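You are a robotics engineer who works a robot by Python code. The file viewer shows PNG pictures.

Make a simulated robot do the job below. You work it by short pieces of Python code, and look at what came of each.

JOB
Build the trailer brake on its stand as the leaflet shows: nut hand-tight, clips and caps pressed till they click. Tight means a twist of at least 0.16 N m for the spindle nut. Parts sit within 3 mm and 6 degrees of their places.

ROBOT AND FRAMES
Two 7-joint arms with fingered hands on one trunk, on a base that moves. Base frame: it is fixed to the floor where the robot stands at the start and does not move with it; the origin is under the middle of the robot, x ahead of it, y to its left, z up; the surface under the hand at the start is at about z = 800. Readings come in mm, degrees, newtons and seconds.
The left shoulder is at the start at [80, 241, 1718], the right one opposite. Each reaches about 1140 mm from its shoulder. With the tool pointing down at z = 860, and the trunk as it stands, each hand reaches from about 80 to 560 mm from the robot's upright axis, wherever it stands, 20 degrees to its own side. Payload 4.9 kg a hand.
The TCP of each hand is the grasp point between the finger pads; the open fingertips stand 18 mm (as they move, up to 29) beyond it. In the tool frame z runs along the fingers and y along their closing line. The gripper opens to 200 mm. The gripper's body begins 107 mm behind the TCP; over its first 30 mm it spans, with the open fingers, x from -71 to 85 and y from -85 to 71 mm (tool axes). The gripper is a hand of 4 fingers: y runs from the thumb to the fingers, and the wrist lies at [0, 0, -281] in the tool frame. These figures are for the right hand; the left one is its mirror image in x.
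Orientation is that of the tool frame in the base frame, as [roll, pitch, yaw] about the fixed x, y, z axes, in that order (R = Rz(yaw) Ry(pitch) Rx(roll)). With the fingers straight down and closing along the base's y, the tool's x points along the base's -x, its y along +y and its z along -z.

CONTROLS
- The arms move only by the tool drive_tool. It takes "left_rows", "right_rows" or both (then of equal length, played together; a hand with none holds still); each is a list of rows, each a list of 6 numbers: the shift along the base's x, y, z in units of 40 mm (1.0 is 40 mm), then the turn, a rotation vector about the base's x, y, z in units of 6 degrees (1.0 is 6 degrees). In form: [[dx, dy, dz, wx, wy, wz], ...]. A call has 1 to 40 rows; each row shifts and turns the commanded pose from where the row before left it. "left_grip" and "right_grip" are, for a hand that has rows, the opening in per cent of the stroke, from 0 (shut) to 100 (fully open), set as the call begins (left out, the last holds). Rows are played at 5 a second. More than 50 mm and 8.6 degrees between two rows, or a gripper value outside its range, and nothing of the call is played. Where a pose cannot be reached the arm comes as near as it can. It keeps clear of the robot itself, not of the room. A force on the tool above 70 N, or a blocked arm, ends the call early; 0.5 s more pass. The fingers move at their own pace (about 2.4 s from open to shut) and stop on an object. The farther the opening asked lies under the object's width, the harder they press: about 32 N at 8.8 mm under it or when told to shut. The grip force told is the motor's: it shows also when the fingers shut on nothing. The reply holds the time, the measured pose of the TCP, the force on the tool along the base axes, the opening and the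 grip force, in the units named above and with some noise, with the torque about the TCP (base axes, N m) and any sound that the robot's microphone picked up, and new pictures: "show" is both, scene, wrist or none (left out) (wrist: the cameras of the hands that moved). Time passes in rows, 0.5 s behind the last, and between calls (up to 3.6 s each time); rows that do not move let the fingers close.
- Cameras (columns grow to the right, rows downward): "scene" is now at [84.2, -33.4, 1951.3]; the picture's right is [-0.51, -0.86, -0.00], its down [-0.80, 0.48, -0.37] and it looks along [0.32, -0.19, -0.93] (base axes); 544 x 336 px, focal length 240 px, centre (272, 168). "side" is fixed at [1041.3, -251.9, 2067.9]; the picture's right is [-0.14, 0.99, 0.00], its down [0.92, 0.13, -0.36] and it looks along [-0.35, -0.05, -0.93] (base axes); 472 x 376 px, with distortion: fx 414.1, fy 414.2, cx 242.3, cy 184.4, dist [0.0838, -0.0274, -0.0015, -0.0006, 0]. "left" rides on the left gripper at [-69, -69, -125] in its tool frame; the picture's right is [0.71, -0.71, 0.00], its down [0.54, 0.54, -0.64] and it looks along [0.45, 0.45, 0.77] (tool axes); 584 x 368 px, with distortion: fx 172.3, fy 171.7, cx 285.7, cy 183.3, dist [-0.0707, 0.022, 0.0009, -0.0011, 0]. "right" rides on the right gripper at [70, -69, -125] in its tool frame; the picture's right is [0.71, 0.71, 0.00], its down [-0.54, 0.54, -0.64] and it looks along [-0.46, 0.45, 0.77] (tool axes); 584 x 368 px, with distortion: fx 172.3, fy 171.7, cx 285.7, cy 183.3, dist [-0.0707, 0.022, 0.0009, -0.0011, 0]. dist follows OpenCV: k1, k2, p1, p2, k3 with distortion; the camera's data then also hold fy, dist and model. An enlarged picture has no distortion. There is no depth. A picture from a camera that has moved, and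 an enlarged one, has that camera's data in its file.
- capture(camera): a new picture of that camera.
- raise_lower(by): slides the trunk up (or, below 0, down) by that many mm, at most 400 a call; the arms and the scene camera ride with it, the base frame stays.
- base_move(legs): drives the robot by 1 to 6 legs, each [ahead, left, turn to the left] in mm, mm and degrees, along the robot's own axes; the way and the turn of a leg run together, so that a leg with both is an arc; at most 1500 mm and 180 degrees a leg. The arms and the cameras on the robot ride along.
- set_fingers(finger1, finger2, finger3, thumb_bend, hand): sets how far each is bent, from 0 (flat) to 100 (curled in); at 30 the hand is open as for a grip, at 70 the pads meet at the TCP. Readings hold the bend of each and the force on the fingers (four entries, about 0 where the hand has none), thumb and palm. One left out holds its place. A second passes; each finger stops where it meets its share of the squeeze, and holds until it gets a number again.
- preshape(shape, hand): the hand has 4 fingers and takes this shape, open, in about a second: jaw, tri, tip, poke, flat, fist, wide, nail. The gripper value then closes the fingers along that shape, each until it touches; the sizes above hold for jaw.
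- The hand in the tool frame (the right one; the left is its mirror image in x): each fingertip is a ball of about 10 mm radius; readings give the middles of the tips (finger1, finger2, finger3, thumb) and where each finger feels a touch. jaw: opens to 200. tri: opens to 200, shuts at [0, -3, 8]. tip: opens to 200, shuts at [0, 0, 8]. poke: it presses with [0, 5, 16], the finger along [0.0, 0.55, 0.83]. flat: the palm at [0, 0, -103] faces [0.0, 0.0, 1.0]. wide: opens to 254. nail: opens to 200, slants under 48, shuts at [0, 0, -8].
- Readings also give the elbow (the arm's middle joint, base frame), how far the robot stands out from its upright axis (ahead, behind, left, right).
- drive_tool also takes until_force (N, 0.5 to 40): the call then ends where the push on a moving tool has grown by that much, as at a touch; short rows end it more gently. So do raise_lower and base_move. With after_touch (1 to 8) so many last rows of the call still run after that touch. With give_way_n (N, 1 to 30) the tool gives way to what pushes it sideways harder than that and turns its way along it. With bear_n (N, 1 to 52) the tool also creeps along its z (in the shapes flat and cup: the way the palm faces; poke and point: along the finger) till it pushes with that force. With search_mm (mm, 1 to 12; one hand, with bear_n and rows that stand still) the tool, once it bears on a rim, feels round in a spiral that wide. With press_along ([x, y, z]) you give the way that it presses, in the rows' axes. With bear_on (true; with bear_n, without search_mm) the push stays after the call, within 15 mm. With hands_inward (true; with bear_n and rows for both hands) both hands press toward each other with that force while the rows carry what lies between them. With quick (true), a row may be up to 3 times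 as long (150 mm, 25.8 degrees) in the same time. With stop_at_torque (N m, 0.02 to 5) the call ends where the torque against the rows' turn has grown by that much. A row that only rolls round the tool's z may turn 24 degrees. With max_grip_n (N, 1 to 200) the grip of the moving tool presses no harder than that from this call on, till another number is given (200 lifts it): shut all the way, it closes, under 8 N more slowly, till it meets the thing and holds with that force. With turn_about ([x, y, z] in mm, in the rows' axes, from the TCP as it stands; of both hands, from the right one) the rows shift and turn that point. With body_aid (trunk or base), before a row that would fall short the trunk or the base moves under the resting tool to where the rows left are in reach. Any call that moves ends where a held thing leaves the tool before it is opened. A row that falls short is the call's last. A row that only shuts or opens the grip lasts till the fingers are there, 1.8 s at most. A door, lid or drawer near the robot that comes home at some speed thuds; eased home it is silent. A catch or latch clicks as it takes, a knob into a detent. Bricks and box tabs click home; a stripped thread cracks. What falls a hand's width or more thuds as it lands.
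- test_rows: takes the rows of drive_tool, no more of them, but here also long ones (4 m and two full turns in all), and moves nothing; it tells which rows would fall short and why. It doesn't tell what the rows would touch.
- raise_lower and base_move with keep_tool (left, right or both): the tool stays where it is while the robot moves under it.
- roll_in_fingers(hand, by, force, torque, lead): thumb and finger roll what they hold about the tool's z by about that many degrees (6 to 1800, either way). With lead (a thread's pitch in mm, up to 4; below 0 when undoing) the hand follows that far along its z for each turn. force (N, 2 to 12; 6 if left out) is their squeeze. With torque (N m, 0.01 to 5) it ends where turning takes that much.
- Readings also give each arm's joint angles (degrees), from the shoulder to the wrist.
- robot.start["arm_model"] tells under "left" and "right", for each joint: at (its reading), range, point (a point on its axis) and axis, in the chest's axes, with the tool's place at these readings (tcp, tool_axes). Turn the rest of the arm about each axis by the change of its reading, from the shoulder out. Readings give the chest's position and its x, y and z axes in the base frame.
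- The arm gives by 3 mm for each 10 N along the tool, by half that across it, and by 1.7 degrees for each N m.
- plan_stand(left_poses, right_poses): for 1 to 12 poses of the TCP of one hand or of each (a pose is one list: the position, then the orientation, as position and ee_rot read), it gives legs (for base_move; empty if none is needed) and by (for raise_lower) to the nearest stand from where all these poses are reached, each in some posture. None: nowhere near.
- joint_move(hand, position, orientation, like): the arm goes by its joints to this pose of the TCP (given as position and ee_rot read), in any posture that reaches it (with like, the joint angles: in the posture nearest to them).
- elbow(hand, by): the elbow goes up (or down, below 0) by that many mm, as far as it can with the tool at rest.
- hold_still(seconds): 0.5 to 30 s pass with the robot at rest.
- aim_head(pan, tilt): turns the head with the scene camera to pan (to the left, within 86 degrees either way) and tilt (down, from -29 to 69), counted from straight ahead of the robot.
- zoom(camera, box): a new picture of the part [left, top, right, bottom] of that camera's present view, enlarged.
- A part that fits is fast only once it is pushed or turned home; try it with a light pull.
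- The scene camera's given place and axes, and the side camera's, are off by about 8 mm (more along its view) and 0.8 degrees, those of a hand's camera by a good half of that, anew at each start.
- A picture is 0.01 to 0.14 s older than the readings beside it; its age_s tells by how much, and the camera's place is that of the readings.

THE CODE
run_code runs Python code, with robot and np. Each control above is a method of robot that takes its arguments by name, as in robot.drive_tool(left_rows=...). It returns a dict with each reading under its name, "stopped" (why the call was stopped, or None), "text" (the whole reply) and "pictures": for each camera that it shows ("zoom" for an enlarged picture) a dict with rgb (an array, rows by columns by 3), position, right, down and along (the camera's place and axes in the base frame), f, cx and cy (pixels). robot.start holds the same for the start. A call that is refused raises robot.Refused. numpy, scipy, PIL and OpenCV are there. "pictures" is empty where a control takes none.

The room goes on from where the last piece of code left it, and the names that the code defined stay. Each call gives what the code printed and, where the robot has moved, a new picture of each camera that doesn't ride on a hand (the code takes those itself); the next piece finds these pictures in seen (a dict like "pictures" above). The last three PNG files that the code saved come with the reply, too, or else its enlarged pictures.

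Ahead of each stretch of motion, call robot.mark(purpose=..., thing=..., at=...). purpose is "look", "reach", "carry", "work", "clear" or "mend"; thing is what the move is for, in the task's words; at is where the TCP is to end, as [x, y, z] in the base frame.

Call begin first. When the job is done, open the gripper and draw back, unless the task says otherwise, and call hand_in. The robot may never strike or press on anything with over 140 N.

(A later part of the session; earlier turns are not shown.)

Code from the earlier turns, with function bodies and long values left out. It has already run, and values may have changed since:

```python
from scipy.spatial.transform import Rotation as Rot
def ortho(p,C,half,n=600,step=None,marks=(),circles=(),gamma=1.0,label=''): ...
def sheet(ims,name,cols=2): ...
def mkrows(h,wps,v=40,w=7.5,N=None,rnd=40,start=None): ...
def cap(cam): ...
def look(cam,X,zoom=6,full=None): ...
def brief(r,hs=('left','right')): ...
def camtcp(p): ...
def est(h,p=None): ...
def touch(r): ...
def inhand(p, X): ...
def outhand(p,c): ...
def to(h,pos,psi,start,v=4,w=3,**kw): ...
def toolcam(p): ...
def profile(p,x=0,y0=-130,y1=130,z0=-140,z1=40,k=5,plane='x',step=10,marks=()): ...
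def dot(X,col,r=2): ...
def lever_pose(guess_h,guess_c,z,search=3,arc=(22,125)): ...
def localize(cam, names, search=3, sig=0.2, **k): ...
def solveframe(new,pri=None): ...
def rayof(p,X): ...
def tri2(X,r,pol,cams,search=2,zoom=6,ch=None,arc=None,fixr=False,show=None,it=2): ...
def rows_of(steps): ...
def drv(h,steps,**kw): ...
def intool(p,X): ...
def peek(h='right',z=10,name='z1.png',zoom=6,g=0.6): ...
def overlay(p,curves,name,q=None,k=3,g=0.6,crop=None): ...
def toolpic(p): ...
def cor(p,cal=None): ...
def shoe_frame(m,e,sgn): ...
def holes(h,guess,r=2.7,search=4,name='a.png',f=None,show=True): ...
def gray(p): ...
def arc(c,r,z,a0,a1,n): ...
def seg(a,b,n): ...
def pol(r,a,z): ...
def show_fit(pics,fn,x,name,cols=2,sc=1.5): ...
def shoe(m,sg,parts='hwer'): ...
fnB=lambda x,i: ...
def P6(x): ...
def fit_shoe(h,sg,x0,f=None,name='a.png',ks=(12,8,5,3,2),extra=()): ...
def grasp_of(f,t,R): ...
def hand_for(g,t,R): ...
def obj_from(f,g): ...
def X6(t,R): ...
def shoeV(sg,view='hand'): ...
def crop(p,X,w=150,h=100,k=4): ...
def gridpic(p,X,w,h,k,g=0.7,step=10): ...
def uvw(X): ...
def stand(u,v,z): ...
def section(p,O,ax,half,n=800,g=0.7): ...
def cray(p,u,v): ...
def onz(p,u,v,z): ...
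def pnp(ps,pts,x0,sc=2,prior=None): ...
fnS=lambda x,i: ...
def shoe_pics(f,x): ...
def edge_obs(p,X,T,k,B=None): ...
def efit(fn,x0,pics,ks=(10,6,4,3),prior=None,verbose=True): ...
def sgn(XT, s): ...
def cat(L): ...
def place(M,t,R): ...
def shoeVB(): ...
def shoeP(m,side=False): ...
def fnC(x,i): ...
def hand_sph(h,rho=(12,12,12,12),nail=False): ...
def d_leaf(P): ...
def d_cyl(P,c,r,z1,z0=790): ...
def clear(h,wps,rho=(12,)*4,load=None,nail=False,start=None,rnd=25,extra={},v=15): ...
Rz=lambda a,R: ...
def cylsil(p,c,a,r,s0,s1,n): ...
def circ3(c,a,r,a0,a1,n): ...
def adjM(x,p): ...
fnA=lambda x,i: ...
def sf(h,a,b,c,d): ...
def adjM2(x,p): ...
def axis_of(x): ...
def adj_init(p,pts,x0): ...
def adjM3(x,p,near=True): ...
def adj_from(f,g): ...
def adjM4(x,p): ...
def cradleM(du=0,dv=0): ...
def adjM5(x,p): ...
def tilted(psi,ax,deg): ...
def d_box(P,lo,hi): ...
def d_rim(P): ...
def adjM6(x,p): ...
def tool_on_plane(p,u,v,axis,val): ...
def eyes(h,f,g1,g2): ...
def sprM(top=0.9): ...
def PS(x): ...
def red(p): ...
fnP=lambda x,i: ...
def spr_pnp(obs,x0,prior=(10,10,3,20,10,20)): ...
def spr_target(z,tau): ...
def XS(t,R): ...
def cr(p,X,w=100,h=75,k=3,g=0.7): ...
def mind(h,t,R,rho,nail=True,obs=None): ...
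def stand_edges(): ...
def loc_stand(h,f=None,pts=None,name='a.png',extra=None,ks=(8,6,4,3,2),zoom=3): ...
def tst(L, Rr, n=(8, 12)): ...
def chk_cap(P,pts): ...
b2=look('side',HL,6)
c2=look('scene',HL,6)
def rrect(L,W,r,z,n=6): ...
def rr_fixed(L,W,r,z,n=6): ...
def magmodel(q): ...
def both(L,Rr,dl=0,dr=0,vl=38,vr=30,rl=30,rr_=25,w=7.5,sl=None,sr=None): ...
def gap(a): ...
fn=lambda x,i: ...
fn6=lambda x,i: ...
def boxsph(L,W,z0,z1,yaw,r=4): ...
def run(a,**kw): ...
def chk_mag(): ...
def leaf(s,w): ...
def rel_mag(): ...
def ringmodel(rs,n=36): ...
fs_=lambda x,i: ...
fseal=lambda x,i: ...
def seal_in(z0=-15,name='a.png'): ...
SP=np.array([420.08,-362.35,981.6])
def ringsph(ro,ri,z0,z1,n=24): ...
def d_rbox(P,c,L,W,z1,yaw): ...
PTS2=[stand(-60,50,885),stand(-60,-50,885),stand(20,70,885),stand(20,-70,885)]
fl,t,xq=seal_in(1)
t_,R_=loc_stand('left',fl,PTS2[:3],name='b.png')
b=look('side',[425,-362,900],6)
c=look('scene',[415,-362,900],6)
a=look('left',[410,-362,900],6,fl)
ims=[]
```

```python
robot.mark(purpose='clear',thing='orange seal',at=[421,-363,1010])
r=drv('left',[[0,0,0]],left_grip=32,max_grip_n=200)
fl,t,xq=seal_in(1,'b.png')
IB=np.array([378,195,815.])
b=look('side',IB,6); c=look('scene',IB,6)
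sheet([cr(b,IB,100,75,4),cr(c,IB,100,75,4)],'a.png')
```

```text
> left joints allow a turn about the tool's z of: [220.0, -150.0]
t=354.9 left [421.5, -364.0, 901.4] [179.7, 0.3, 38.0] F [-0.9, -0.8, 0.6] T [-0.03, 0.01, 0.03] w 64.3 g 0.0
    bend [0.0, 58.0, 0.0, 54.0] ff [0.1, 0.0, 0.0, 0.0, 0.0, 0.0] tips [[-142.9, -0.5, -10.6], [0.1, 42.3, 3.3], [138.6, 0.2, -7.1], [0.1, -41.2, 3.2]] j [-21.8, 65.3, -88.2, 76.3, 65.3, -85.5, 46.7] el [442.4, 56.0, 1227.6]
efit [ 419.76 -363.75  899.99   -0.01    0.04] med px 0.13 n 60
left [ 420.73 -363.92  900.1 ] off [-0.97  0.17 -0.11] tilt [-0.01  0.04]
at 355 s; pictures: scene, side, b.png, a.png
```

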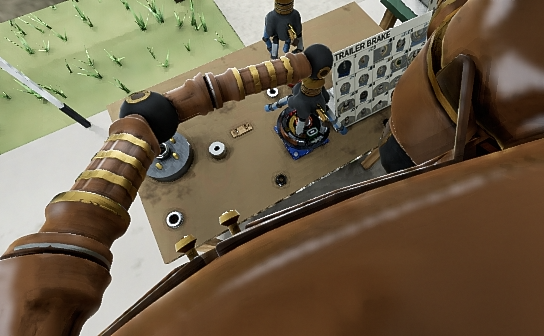

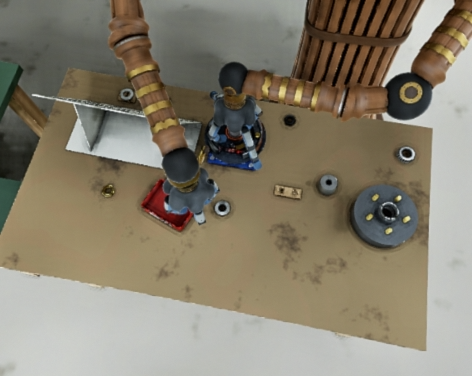

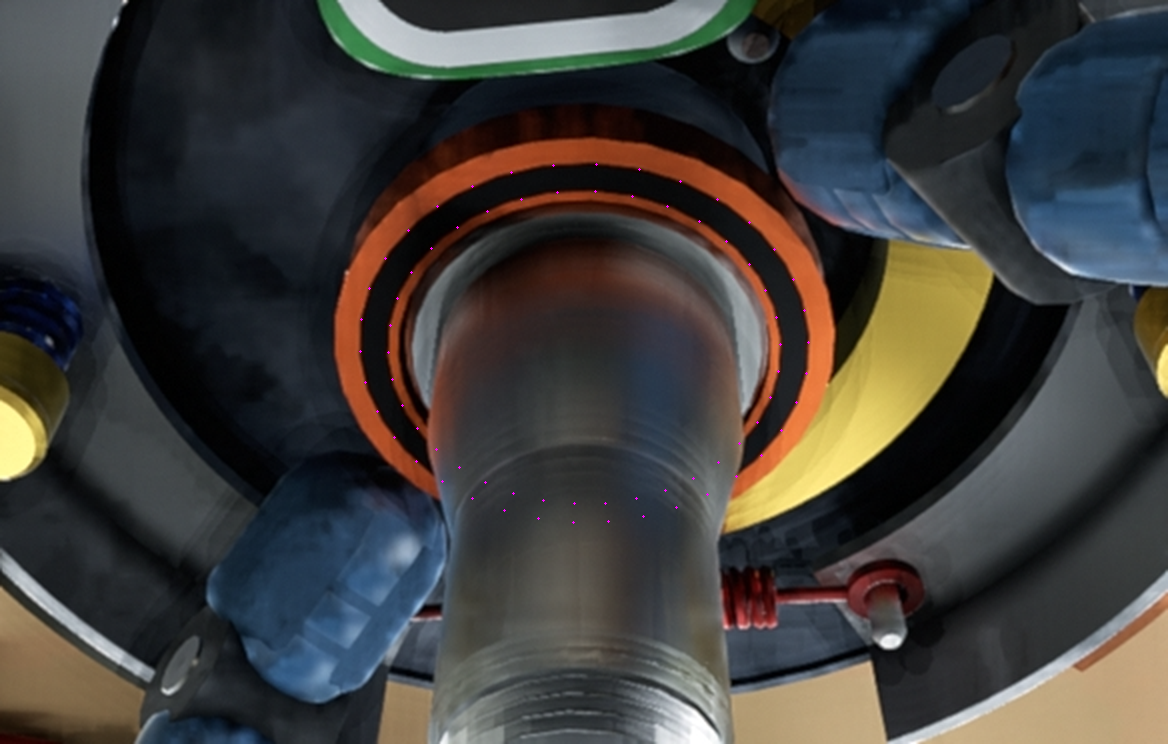

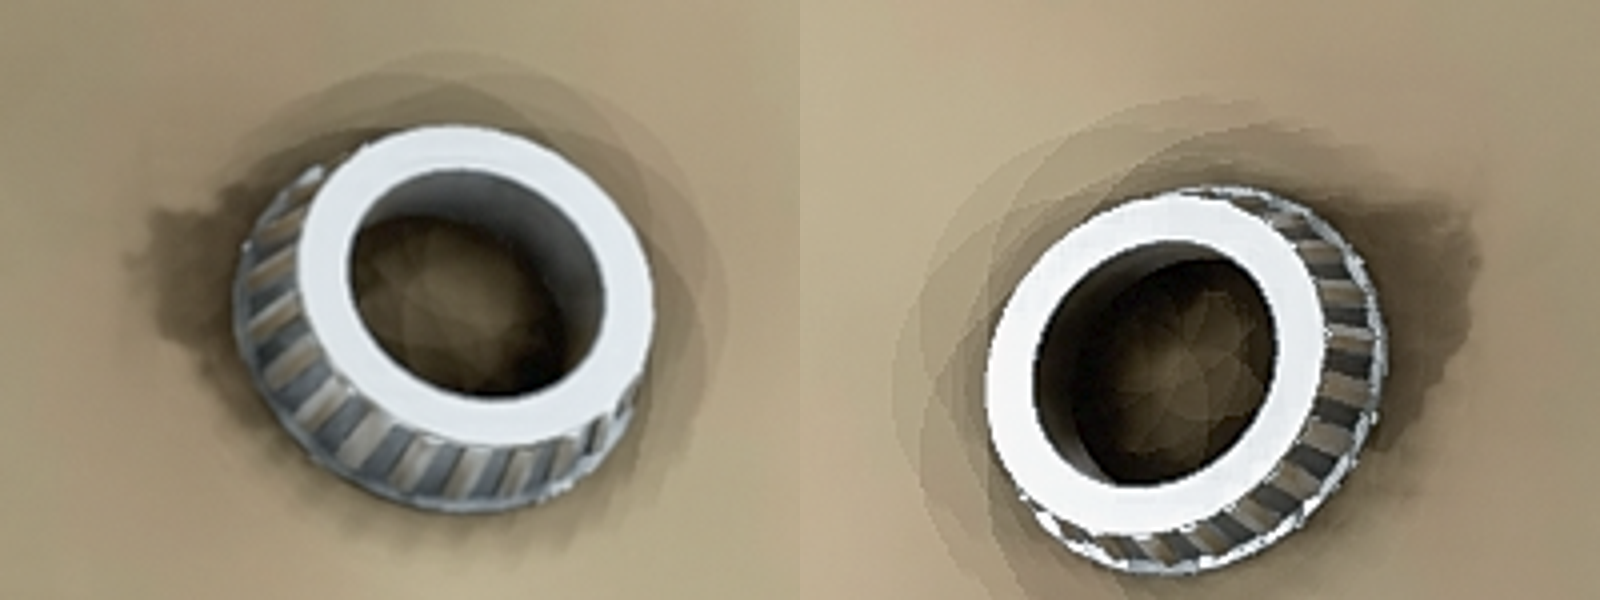

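```python
fb=lambda x,i:place(ringmodel([(x[3],-1),(x[4],1)]),np.array(x[:3]),Rot.identity())
xb=efit(fb,[380,200,817,25,18],[b,c],ks=(16,10,6,4,2),prior=[10,10,10,3,3])
T=xb[:3]; B0=np.array([T[0],T[1],800.7])
sheet([ortho(p_,T,38,750,circles=[(T,xb[3]),(T,xb[4]),(B0,28),(B0,xb[4])]) for p_ in (b,c)],'a.png')
```

```text
efit [373.75 204.44 815.14  24.29  17.64] med px 0.32 n 149
at 355 s; pictures: a.png
```

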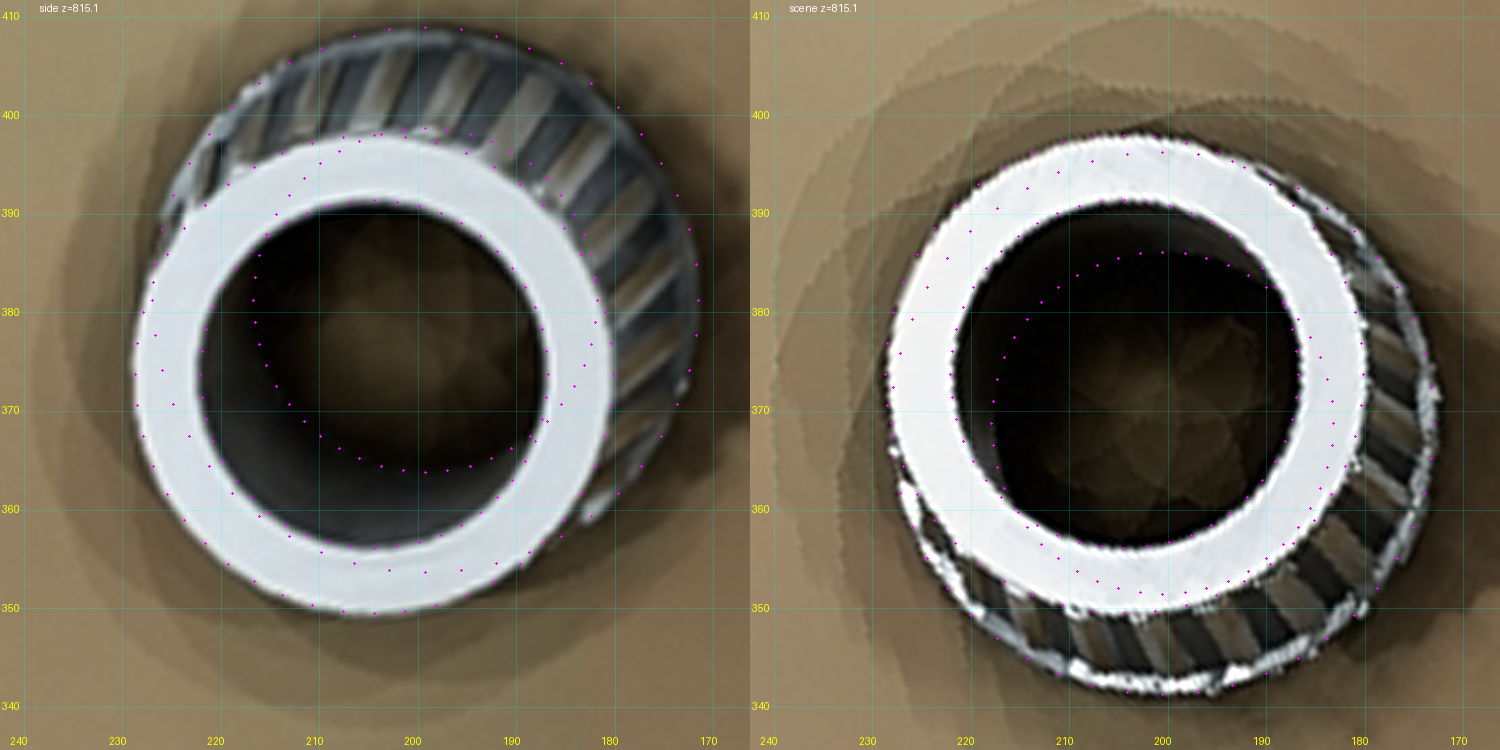

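```python
IB=xb[:3].copy(); BRG=[(xb[3],-1),(xb[4],1)]
tl,_=est('left')
r=run(dict(left_rows=mkrows('left',[([tl[0],tl[1],1000],38),([421,-335,1022],39)],v=28,rnd=12,start=est('left'))))
robot.mark(purpose='reach',thing='inner bearing',at=[373.8,204.4,819.5])
r=brief(robot.preshape(shape='jaw',hand='left'),['left'])
r=run(dict(left_rows=mkrows('left',[([410,-100,1005],42),([380,170,910],43),([IB[0],IB[1],875],43),([IB[0],IB[1],838],43)],v=38,rnd=30,start=est('left'))),left_grip=33)
fbr=lambda x,i:place(ringmodel(BRG),*P6(list(x)+[0]))
def obj_in(h,fn,z0,name='a.png',zoom=4,ks=(14,9,5,3,2),xy=None):
    fl=cap(h); t,R=camtcp(fl)
    c0=[t[0],t[1],t[2]+z0] if xy is None else [xy[0],xy[1],t[2]+z0]
    ps=look(h,c0,zoom,fl)
    xq=efit(fn,c0+[0,0],[ps],ks=ks,prior=[4,4,4,3,3]); print(h,t,'off',xq[:3]-t,'tilt',xq[3:])
    show_fit([ps],fn,xq,name,cols=1,sc=2); return fl,t,xq
fl,t,xq=obj_in('left',fbr,-23)
```

```text
> left joints allow a turn about the tool's z of: [220.0, -130.0]
t=356.7 left [423.5, -332.8, 1021.0] [-179.9, -0.5, 39.0] F [0.1, 0.3, 0.2] T [-0.02, 0.02, -0.01] w 64.3 g 0.1
    bend [0.0, 58.0, 0.0, 54.0] ff [0.0, 0.0, 0.0, 0.0, 0.0, 0.0] tips [[-145.1, 0.4, -12.5], [0.1, 42.3, 3.3], [140.6, 0.1, -7.7], [0.1, -41.2, 3.2]] j [-17.1, 71.2, -83.5, 88.0, 70.4, -95.8, 52.1] el [473.0, 76.3, 1274.0]
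t=357.6 left [423.6, -333.0, 1020.8] [-179.8, -0.5, 39.0] F [0.1, -0.4, -0.3] T [-0.03, 0.0, 0.04] w 189.1 g 0.0
    bend [29.0, 31.0, 29.0, 32.0] ff [0.1, 0.1, 0.1, 0.0, 0.0, 0.1] tips [[-111.2, -0.1, 7.9], [-0.5, 108.1, 8.7], [110.9, -0.1, 8.3], [0.4, -108.5, 9.5]] j [-17.2, 71.2, -83.5, 87.8, 70.5, -95.8, 52.1] el [476.6, 77.6, 1277.3]
  > left joints allow a turn about the tool's z of: [230.0, -180.0]
t=362.0 left [370.7, 201.4, 839.1] [179.9, 0.4, 43.1] F [-0.2, 0.0, -0.6] T [0.02, 0.05, -0.05] w 65.1 g 0.1
    bend [57.0, 57.0, 57.0, 57.0] ff [0.0, 0.1, 0.0, 0.0, 0.0, 0.0] tips [[-41.2, -0.3, 7.4], [-0.3, 42.0, 7.4], [42.3, 0.5, 8.1], [-0.4, -43.6, 8.4]] j [64.0, 70.0, -131.3, 134.0, 46.4, -77.6, 35.5] el [289.0, 596.5, 1233.0]
efit [373.76 204.5  814.96   0.07   0.46] med px 0.29 n 77
left [370.37 204.53 838.94] off [  3.39  -0.03 -23.98] tilt [0.07 0.46]
at 362 s; pictures: scene, side, a.png
```

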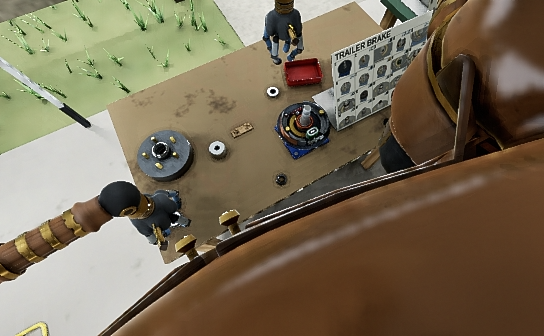

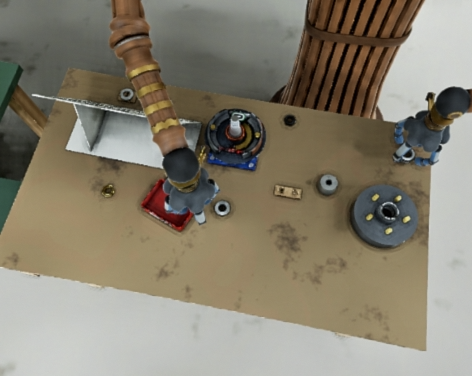

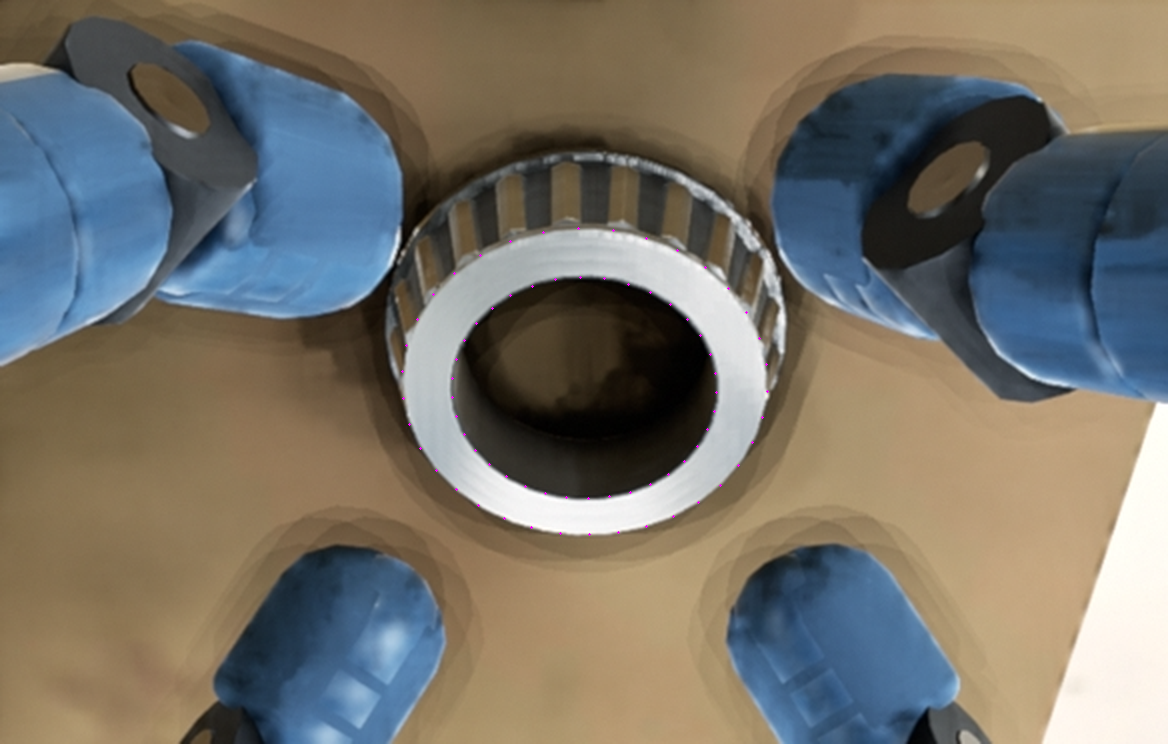

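```python
r=drv('left',[[1.5,0,-4],[1.2,0,-6],[0.3,0,-5],[0,0,-2.5]])
r=drv('left',[[0,0,-1],[0,0,-0.5],[0,0,0],[0,0,0],[0,0,0]],bear_n=2.5)
print(r['left_mean force'])
r=drv('left',[[0,0,0]]*4,left_grip=0,max_grip_n=7,bear_n=2.5)
fl,t,xq=obj_in('left',fbr,-4)
```

```text
> left joints allow a turn about the tool's z of: [230.0, -180.0]
t=363.0 left [375.4, 204.5, 821.1] [179.9, 0.4, 43.1] F [-0.1, -0.1, 1.1] T [0.0, -0.01, 0.02] w 65.1 g 0.0
    bend [57.0, 57.0, 57.0, 57.0] ff [0.1, 0.0, 0.1, 0.0, 0.0, 0.0] tips [[-41.2, -0.3, 7.4], [-0.3, 42.0, 7.4], [42.3, 0.5, 8.1], [-0.4, -43.6, 8.4]] j [63.8, 68.9, -132.3, 131.6, 45.4, -76.3, 34.6] el [286.8, 591.9, 1227.0]
  > left joints allow a turn about the tool's z of: [230.0, -180.0]
t=364.2 left [375.4, 204.0, 819.6] [-179.9, 0.4, 43.1] F [-0.3, -0.8, 3.6] T [0.05, 0.01, -0.02] w 65.5 g 0.1
    bend [57.0, 57.0, 57.0, 57.0] ff [0.0, 0.7, 0.8, 0.1, 1.8, 0.1] tips [[-41.2, -0.3, 7.4], [-0.3, 42.0, 7.4], [42.3, 0.5, 8.1], [-0.4, -43.6, 8.4]] j [63.6, 68.8, -132.4, 131.3, 45.1, -76.3, 34.7] el [286.7, 593.0, 1223.9]
left_touch: [-, [2.2, 41.5, 19.5], [41.2, -0.5, 19.0], [1.7, -44.7, 18.7]]
[0.36, 0.16, 3.14]
  > left joints allow a turn about the tool's z of: [230.0, -180.0]
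t=365.5 left [375.4, 203.8, 819.8] [-179.9, 0.4, 43.1] F [-1.3, 0.5, 1.7] T [0.05, 0.03, 0.01] w 46.1 g 7.4
    bend [60.0, 61.0, 61.0, 61.0] ff [3.1, 2.6, 2.3, 0.0, 4.5, 0.0] tips [[-33.7, -0.5, 7.9], [-0.7, 33.1, 8.1], [32.6, 0.2, 7.6], [-0.5, -33.1, 7.9]] j [63.6, 68.7, -132.4, 131.3, 45.2, -76.4, 34.7] el [286.7, 593.0, 1223.9]
left_touch: [[-25.5, 0.3, 10.5], [1.2, 25.6, 10.5], [24.6, -0.2, 9.7], [1.1, -27.3, 11.4]]
efit [374.11 203.34 813.55   0.07   0.25] med px 0.29 n 76
left [374.88 204.01 818.14] off [-0.77 -0.67 -4.59] tilt [0.07 0.25]
at 366 s; pictures: scene, side, a.png
```

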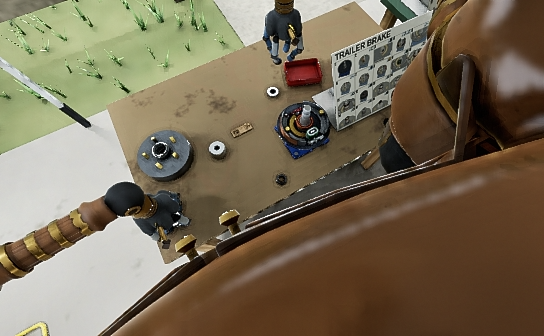

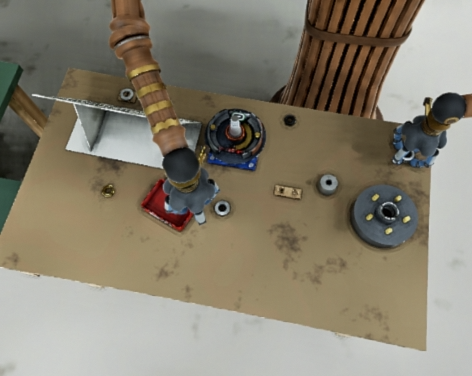

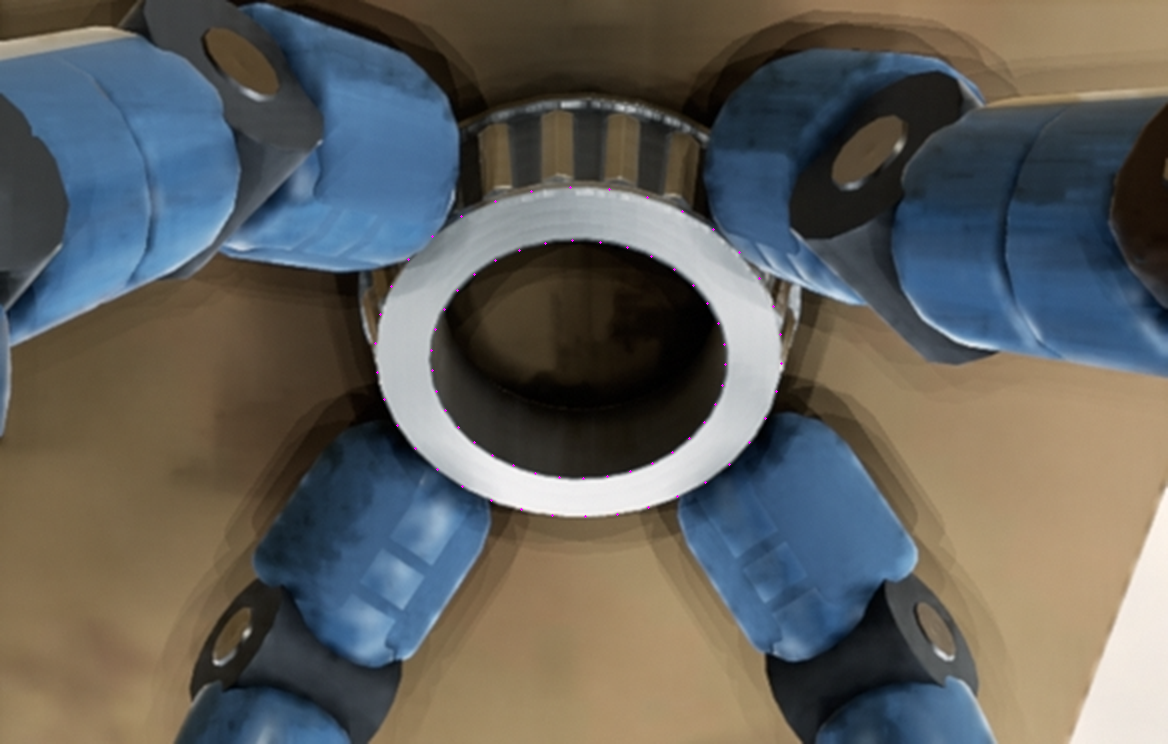

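```python
robot.mark(purpose='carry',thing='inner bearing',at=[420.1,-362.4,919.5])
r=drv('left',[[0,0,2],[0,0,3],[0,0,4],[0,0,4]])
fl,t,xq=obj_in('left',fbr,-5)
```

```text
> left joints allow a turn about the tool's z of: [230.0, -180.0]
t=367.5 left [376.6, 201.5, 831.7] [-179.9, 0.4, 43.1] F [-0.3, 0.2, -1.5] T [0.04, -0.03, 0.0] w 45.3 g 7.3
    bend [61.0, 61.0, 62.0, 61.0] ff [6.3, 6.3, 4.7, 0.0, 7.4, 0.1] tips [[-32.5, 0.1, 7.8], [-0.3, 31.5, 8.1], [31.2, -0.9, 7.7], [0.2, -31.7, 8.5]] j [63.5, 69.3, -131.3, 132.5, 46.2, -77.3, 35.0] el [290.3, 595.1, 1227.8]
left_touch: [[-25.9, 0.2, 9.1], [1.0, 24.7, 10.4], [24.2, 0.5, 9.8], [-0.5, -24.9, 10.5]]
efit [374.82 202.93 827.38   0.3    0.18] med px 0.33 n 77
left [375.38 203.37 831.92] off [-0.56 -0.45 -4.53] tilt [0.3  0.18]
at 368 s; pictures: scene, side, a.png
```

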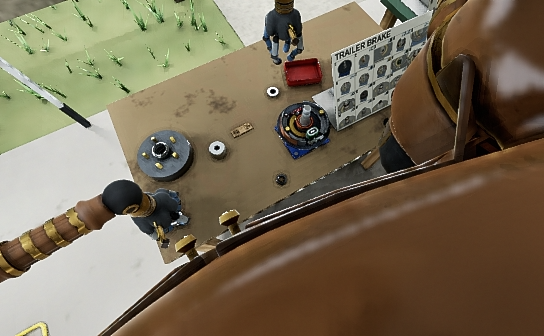

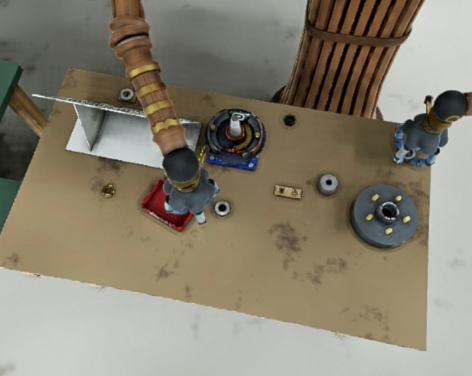

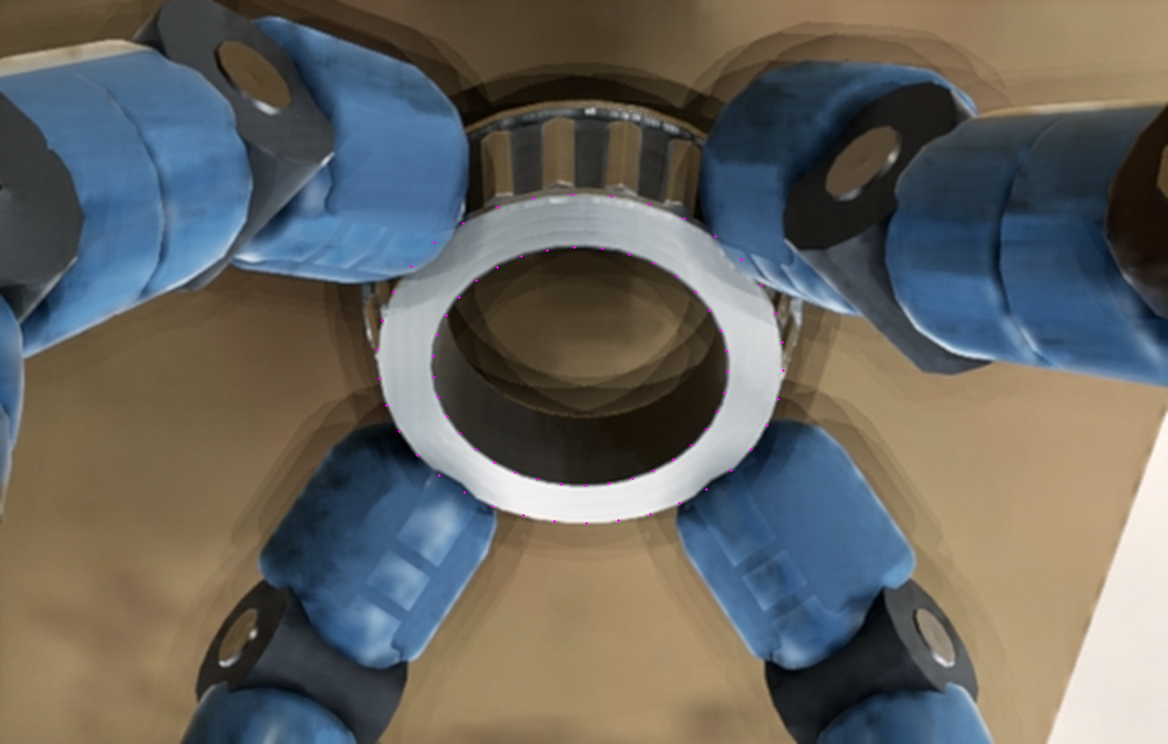

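```python
WP=[([376,200,880],43),([410,-100,1010],43),([420,-300,1030],43),([420.6,-361.9,1028],43),([420.6,-361.9,1010],43)]
r=run(dict(left_rows=mkrows('left',WP,v=34,rnd=25,start=est('left'))))
fl,t,xq=obj_in('left',fbr,-5)
t_,R_=loc_stand('left',fl,PTS2[:3],name='b.png'); print('bearing true',xq[:3]+t_-t)
b=look('side',SP,6); c=look('scene',SP,6); T=np.array([SP[0],SP[1],xq[2]+t_[2]-t[2]])
sheet([ortho(p_,T,36,700,circles=[(T,24.3),(T,17.64),(SP,11.7)]) for p_ in (b,c)],'c.png')
```

```text
> left joints allow a turn about the tool's z of: [220.0, -130.0]
t=372.9 left [423.6, -360.5, 1011.7] [-179.9, -0.2, 43.0] F [0.5, -0.3, -0.9] T [0.0, 0.0, 0.01] w 44.9 g 7.2
    bend [61.0, 61.0, 62.0, 61.0] ff [5.7, 6.7, 5.2, 0.1, 7.2, 0.1] tips [[-32.5, 0.1, 7.8], [1.1, 32.4, 8.8], [31.2, -0.9, 7.7], [0.2, -31.7, 8.5]] j [-20.5, 72.8, -84.4, 82.8, 72.0, -93.3, 55.0] el [465.5, 51.2, 1281.7]
left_touch: [[-24.7, 0.2, 10.2], [1.2, 24.3, 10.5], [24.0, -0.8, 9.0], [0.2, -24.9, 9.7]]
efit [ 423.38 -361.04 1005.99    0.36   -0.36] med px 0.41 n 73
left [ 423.85 -361.05 1010.52] off [-0.47  0.01 -4.53] tilt [ 0.36 -0.36]
efit [ 0.82 -1.3  -1.03] med px 0.27 n 630
hand true [ 423.03 -359.75 1011.55]
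bearing true [ 422.56 -359.74 1007.02]
at 373 s; pictures: scene, side, a.png, c.png
```

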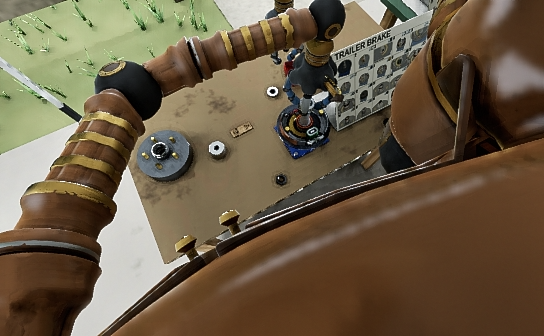

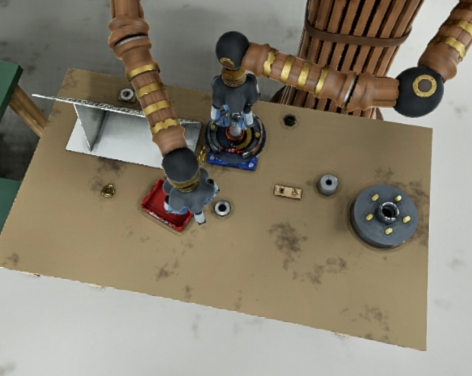

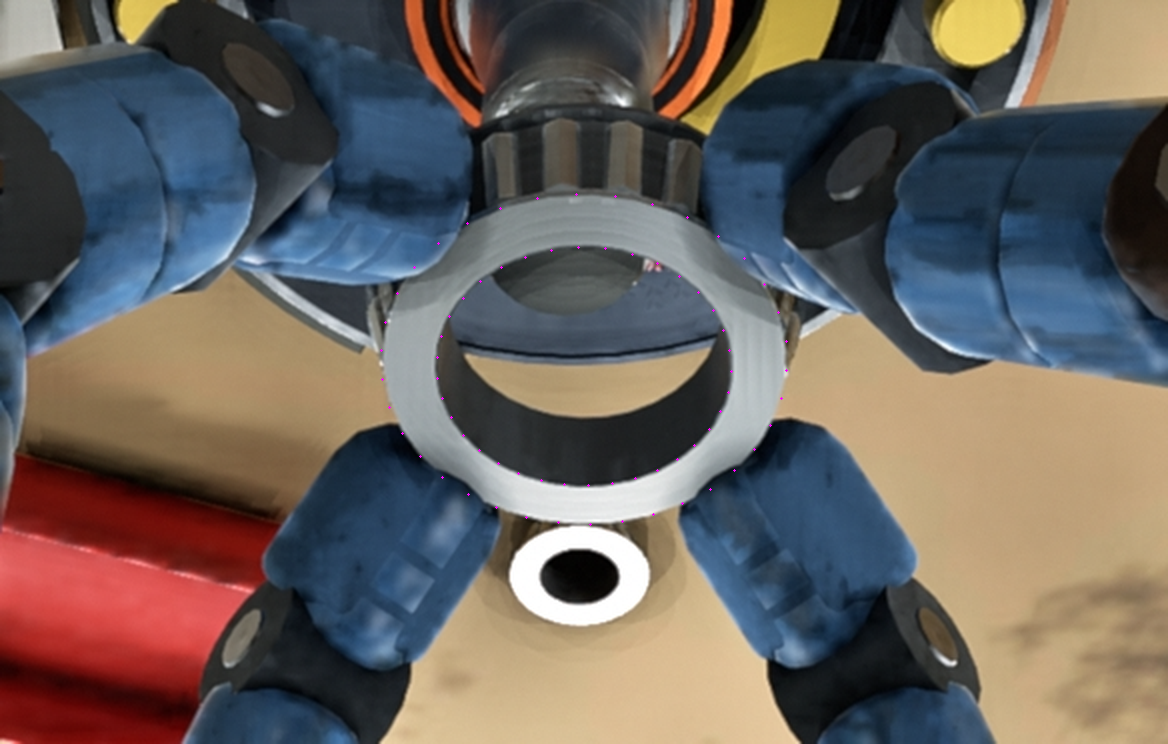

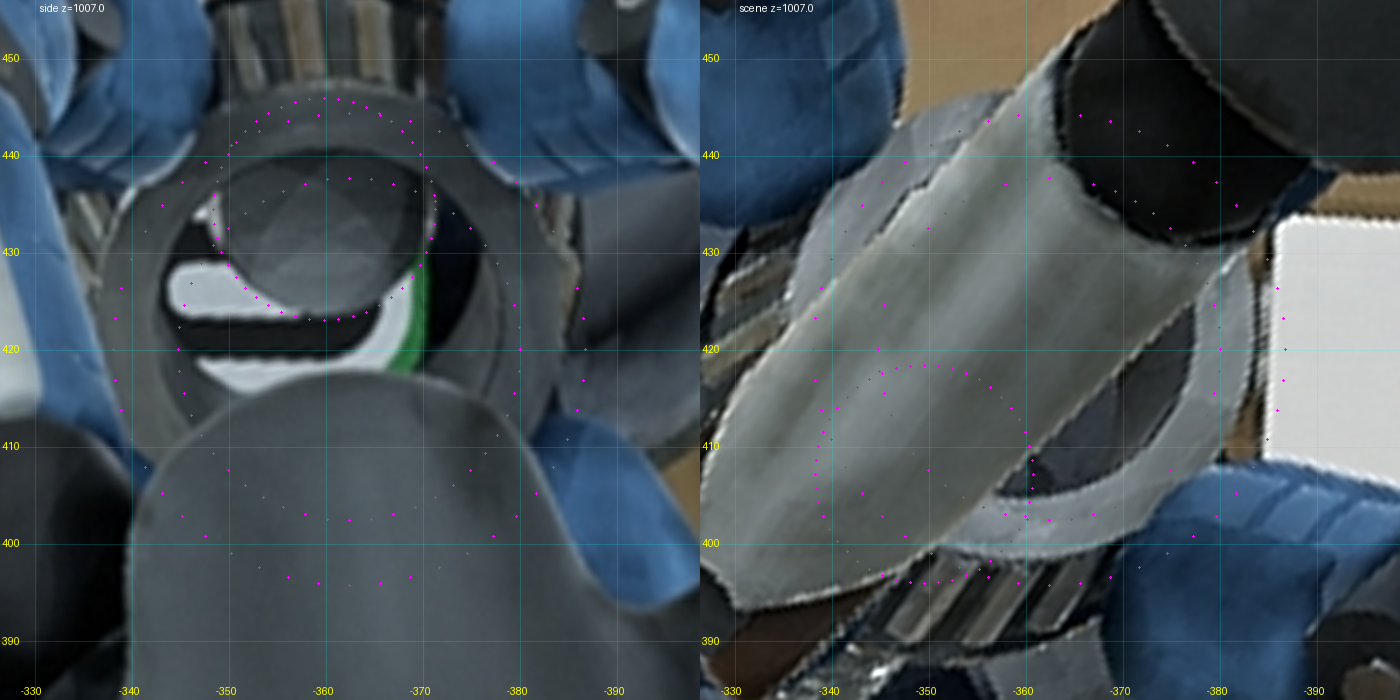

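```python
r=drv('left',[[-1.7,-1.6,-3],[-1.0,-0.9,-6],[0,0,-12],[0,0,-16],[0,0,-15],[0,0,-9]])
fl,t,xq=obj_in('left',fbr,-5)
t_,R_=loc_stand('left',fl,PTS2[:3],name='b.png'); print('bearing true',xq[:3]+t_-t)
b=look('side',SP-[0,0,40],6); c=look('scene',SP-[0,0,40],6); T=np.array([SP[0],SP[1],xq[2]+t_[2]-t[2]])
sheet([ortho(p_,T,36,700,circles=[(T,24.3),(T,17.64)]) for p_ in (b,c)],'c.png')
```

```text
> left joints allow a turn about the tool's z of: [230.0, -140.0]
t=374.6 left [416.4, -362.0, 948.0] [-179.9, -0.2, 43.0] F [0.1, -0.8, -0.4] T [0.01, -0.03, 0.02] w 44.2 g 7.0
    bend [61.0, 61.0, 62.0, 61.0] ff [5.9, 5.6, 4.5, 0.0, 6.9, 0.0] tips [[-33.1, -1.0, 8.1], [0.2, 31.8, 7.8], [31.2, -0.9, 7.7], [0.2, -31.7, 8.5]] j [-21.2, 69.0, -87.3, 80.0, 68.7, -89.1, 54.1] el [456.1, 51.9, 1251.1]
left_touch: [[-25.3, -0.3, 10.1], [1.3, 25.2, 10.2], [25.2, 0.5, 8.7], [-0.1, -25.7, 10.2]]
efit [ 415.71 -362.65  943.07    0.31    0.56] med px 0.43 n 62
left [ 416.29 -362.46  947.78] off [-0.58 -0.19 -4.71] tilt [0.31 0.56]
efit [-0.69 -1.53  0.38] med px 0.32 n 362
hand true [ 416.98 -360.93  947.4 ]
bearing true [ 416.4  -361.11  942.69]
at 375 s; pictures: scene, side, a.png, c.png
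```

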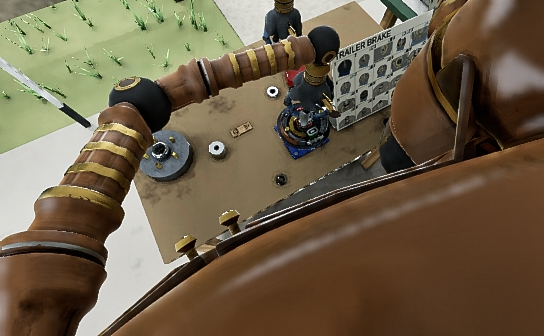

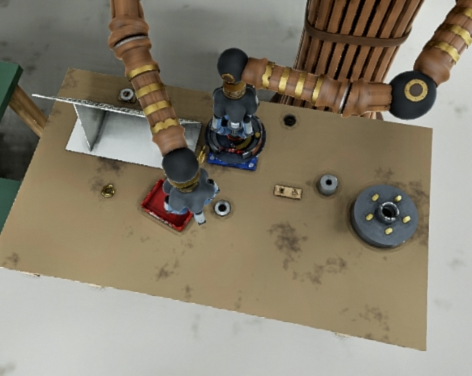

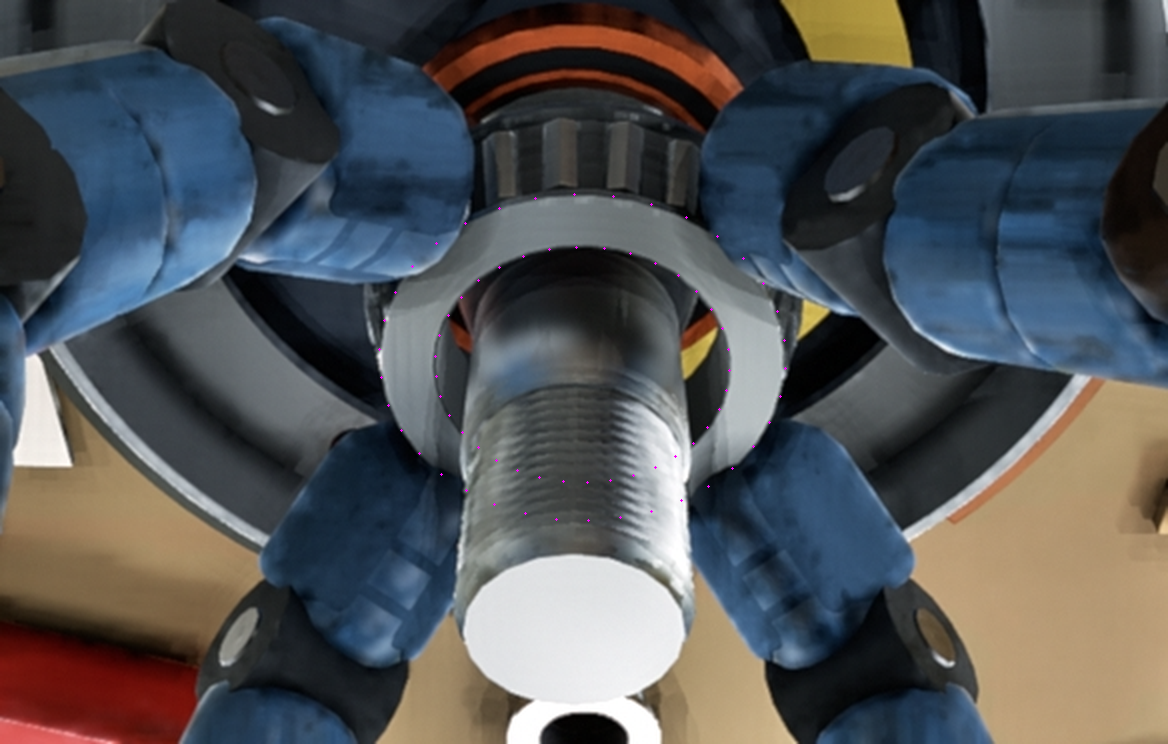

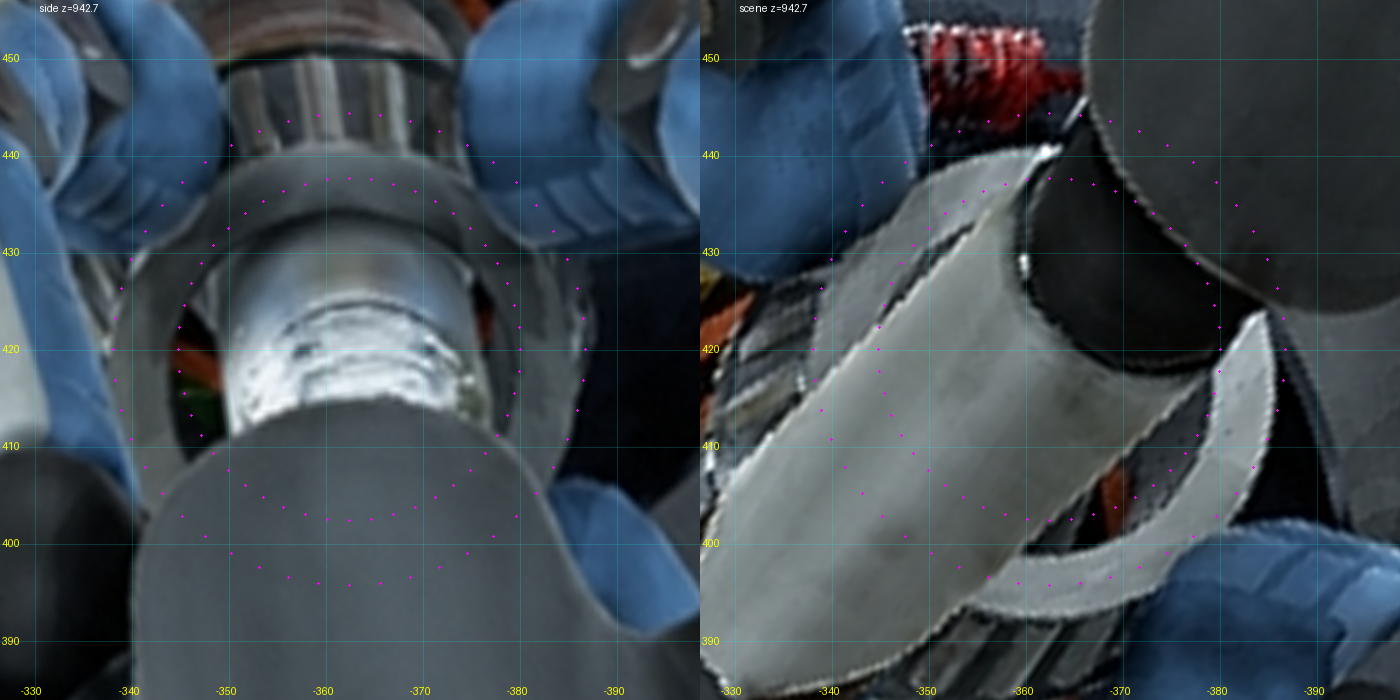

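```python
r=drv('left',[[1.5,-0.6,-1],[1.2,-0.4,-2],[0,0,-2]])
fl,t,xq=obj_in('left',fbr,-5)
t_,R_=loc_stand('left',fl,PTS2[:3],name='b.png'); print('bearing true',xq[:3]+t_-t)
```

```text
> left joints allow a turn about the tool's z of: [220.0, -150.0]
t=375.4 left [419.5, -363.3, 943.6] [-179.9, -0.2, 43.0] F [-0.5, -0.5, -1.6] T [0.02, 0.0, -0.02] w 44.0 g 7.3
    bend [61.0, 61.0, 62.0, 61.0] ff [5.9, 5.6, 4.5, 0.0, 6.8, 0.1] tips [[-33.1, -1.0, 8.1], [0.2, 31.8, 7.8], [31.2, -0.9, 7.7], [0.2, -31.7, 8.5]] j [-21.3, 68.8, -87.3, 79.3, 68.5, -88.8, 53.6] el [454.6, 49.6, 1246.2]
left_touch: [[-25.1, -0.1, 9.7], [1.2, 24.5, 9.7], [23.5, 0.1, 9.2], [0.4, -25.1, 10.1]]
efit [ 417.61 -362.34  939.58    0.77    1.65] med px 0.51 n 68
left [ 418.65 -362.06  943.84] off [-1.04 -0.28 -4.26] tilt [0.77 1.65]
efit [-0.88 -0.17  0.41] med px 0.37 n 346
hand true [ 419.52 -361.89  943.43]
bearing true [ 418.49 -362.17  939.17]
at 375 s; pictures: scene, side, a.png
```

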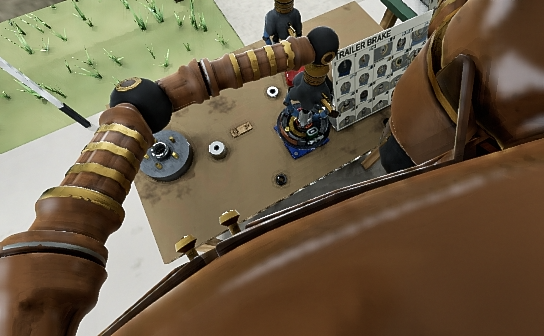

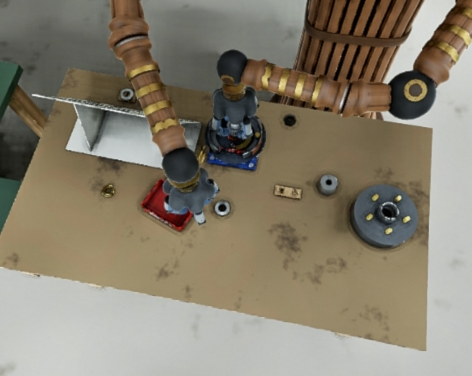

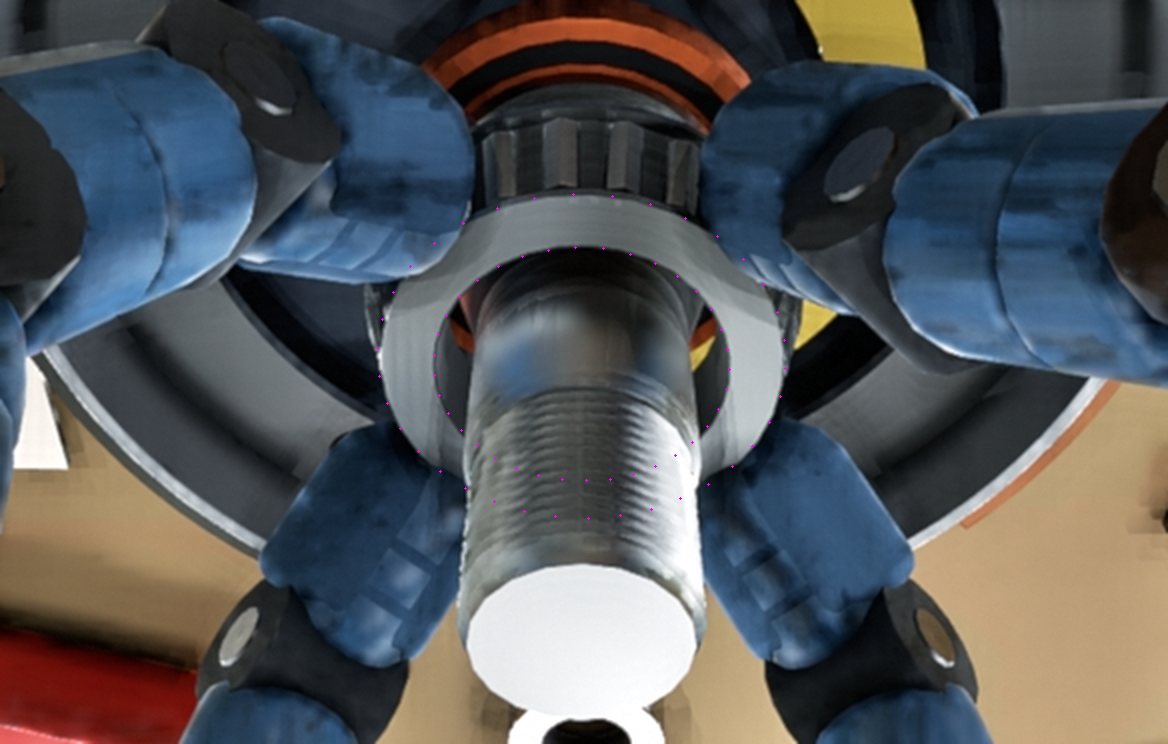

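```python
r=drv('left',[[0.6,-0.1,-3],[0.4,0,-3]]+[[0,0,-3.5]]*4+[[0,0,-2]]*4,until_force=9)
fl,t,xq=obj_in('left',fbr,-5)
t_,R_=loc_stand('left',fl,PTS2[:3],name='b.png'); print('bearing true',xq[:3]+t_-t)
```

```text
STOPPED: stopped in row 10 (left hand): the force on the tool changed by as much as was asked; the commanded pose now lies on the row's line, as far along as the tool got
  > left joints allow a turn about the tool's z of: [220.0, -190.0]
  > stopped in row 10 (left hand): the force on the tool changed by as much as was asked; the commanded pose now lies on the row's line, as far along as the tool got
t=378.2 left [420.5, -363.3, 920.2] [-179.8, -0.2, 43.0] F [-1.3, 2.9, 0.8] T [0.04, 0.0, -0.05] w 46.5 g 6.7
    bend [61.0, 61.0, 61.0, 61.0] ff [7.0, 5.8, 6.2, 0.1, 7.8, 0.0] tips [[-32.4, 0.3, 7.1], [1.7, 32.1, 6.6], [31.8, -1.3, 8.3], [0.2, -31.7, 8.5]] j [-21.9, 67.1, -87.7, 77.3, 67.0, -87.3, 52.4] el [450.3, 49.4, 1238.8]
left_touch: [[-25.4, -0.4, 9.1], [0.7, 24.6, 8.4], [25.1, -1.0, 8.4], [0.4, -24.9, 9.2]]
efit [ 421.92 -364.15  916.37   -0.3    -3.37] med px 0.56 n 60
left [ 422.26 -364.5   920.27] off [-0.34  0.36 -3.9 ] tilt [-0.3  -3.37]
efit [-0.43 -0.04  0.8 ] med px 0.56 n 212
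hand true [ 422.68 -364.46  919.47]
bearing true [ 422.34 -364.1   915.57]
at 378 s; pictures: scene, side, a.png
```

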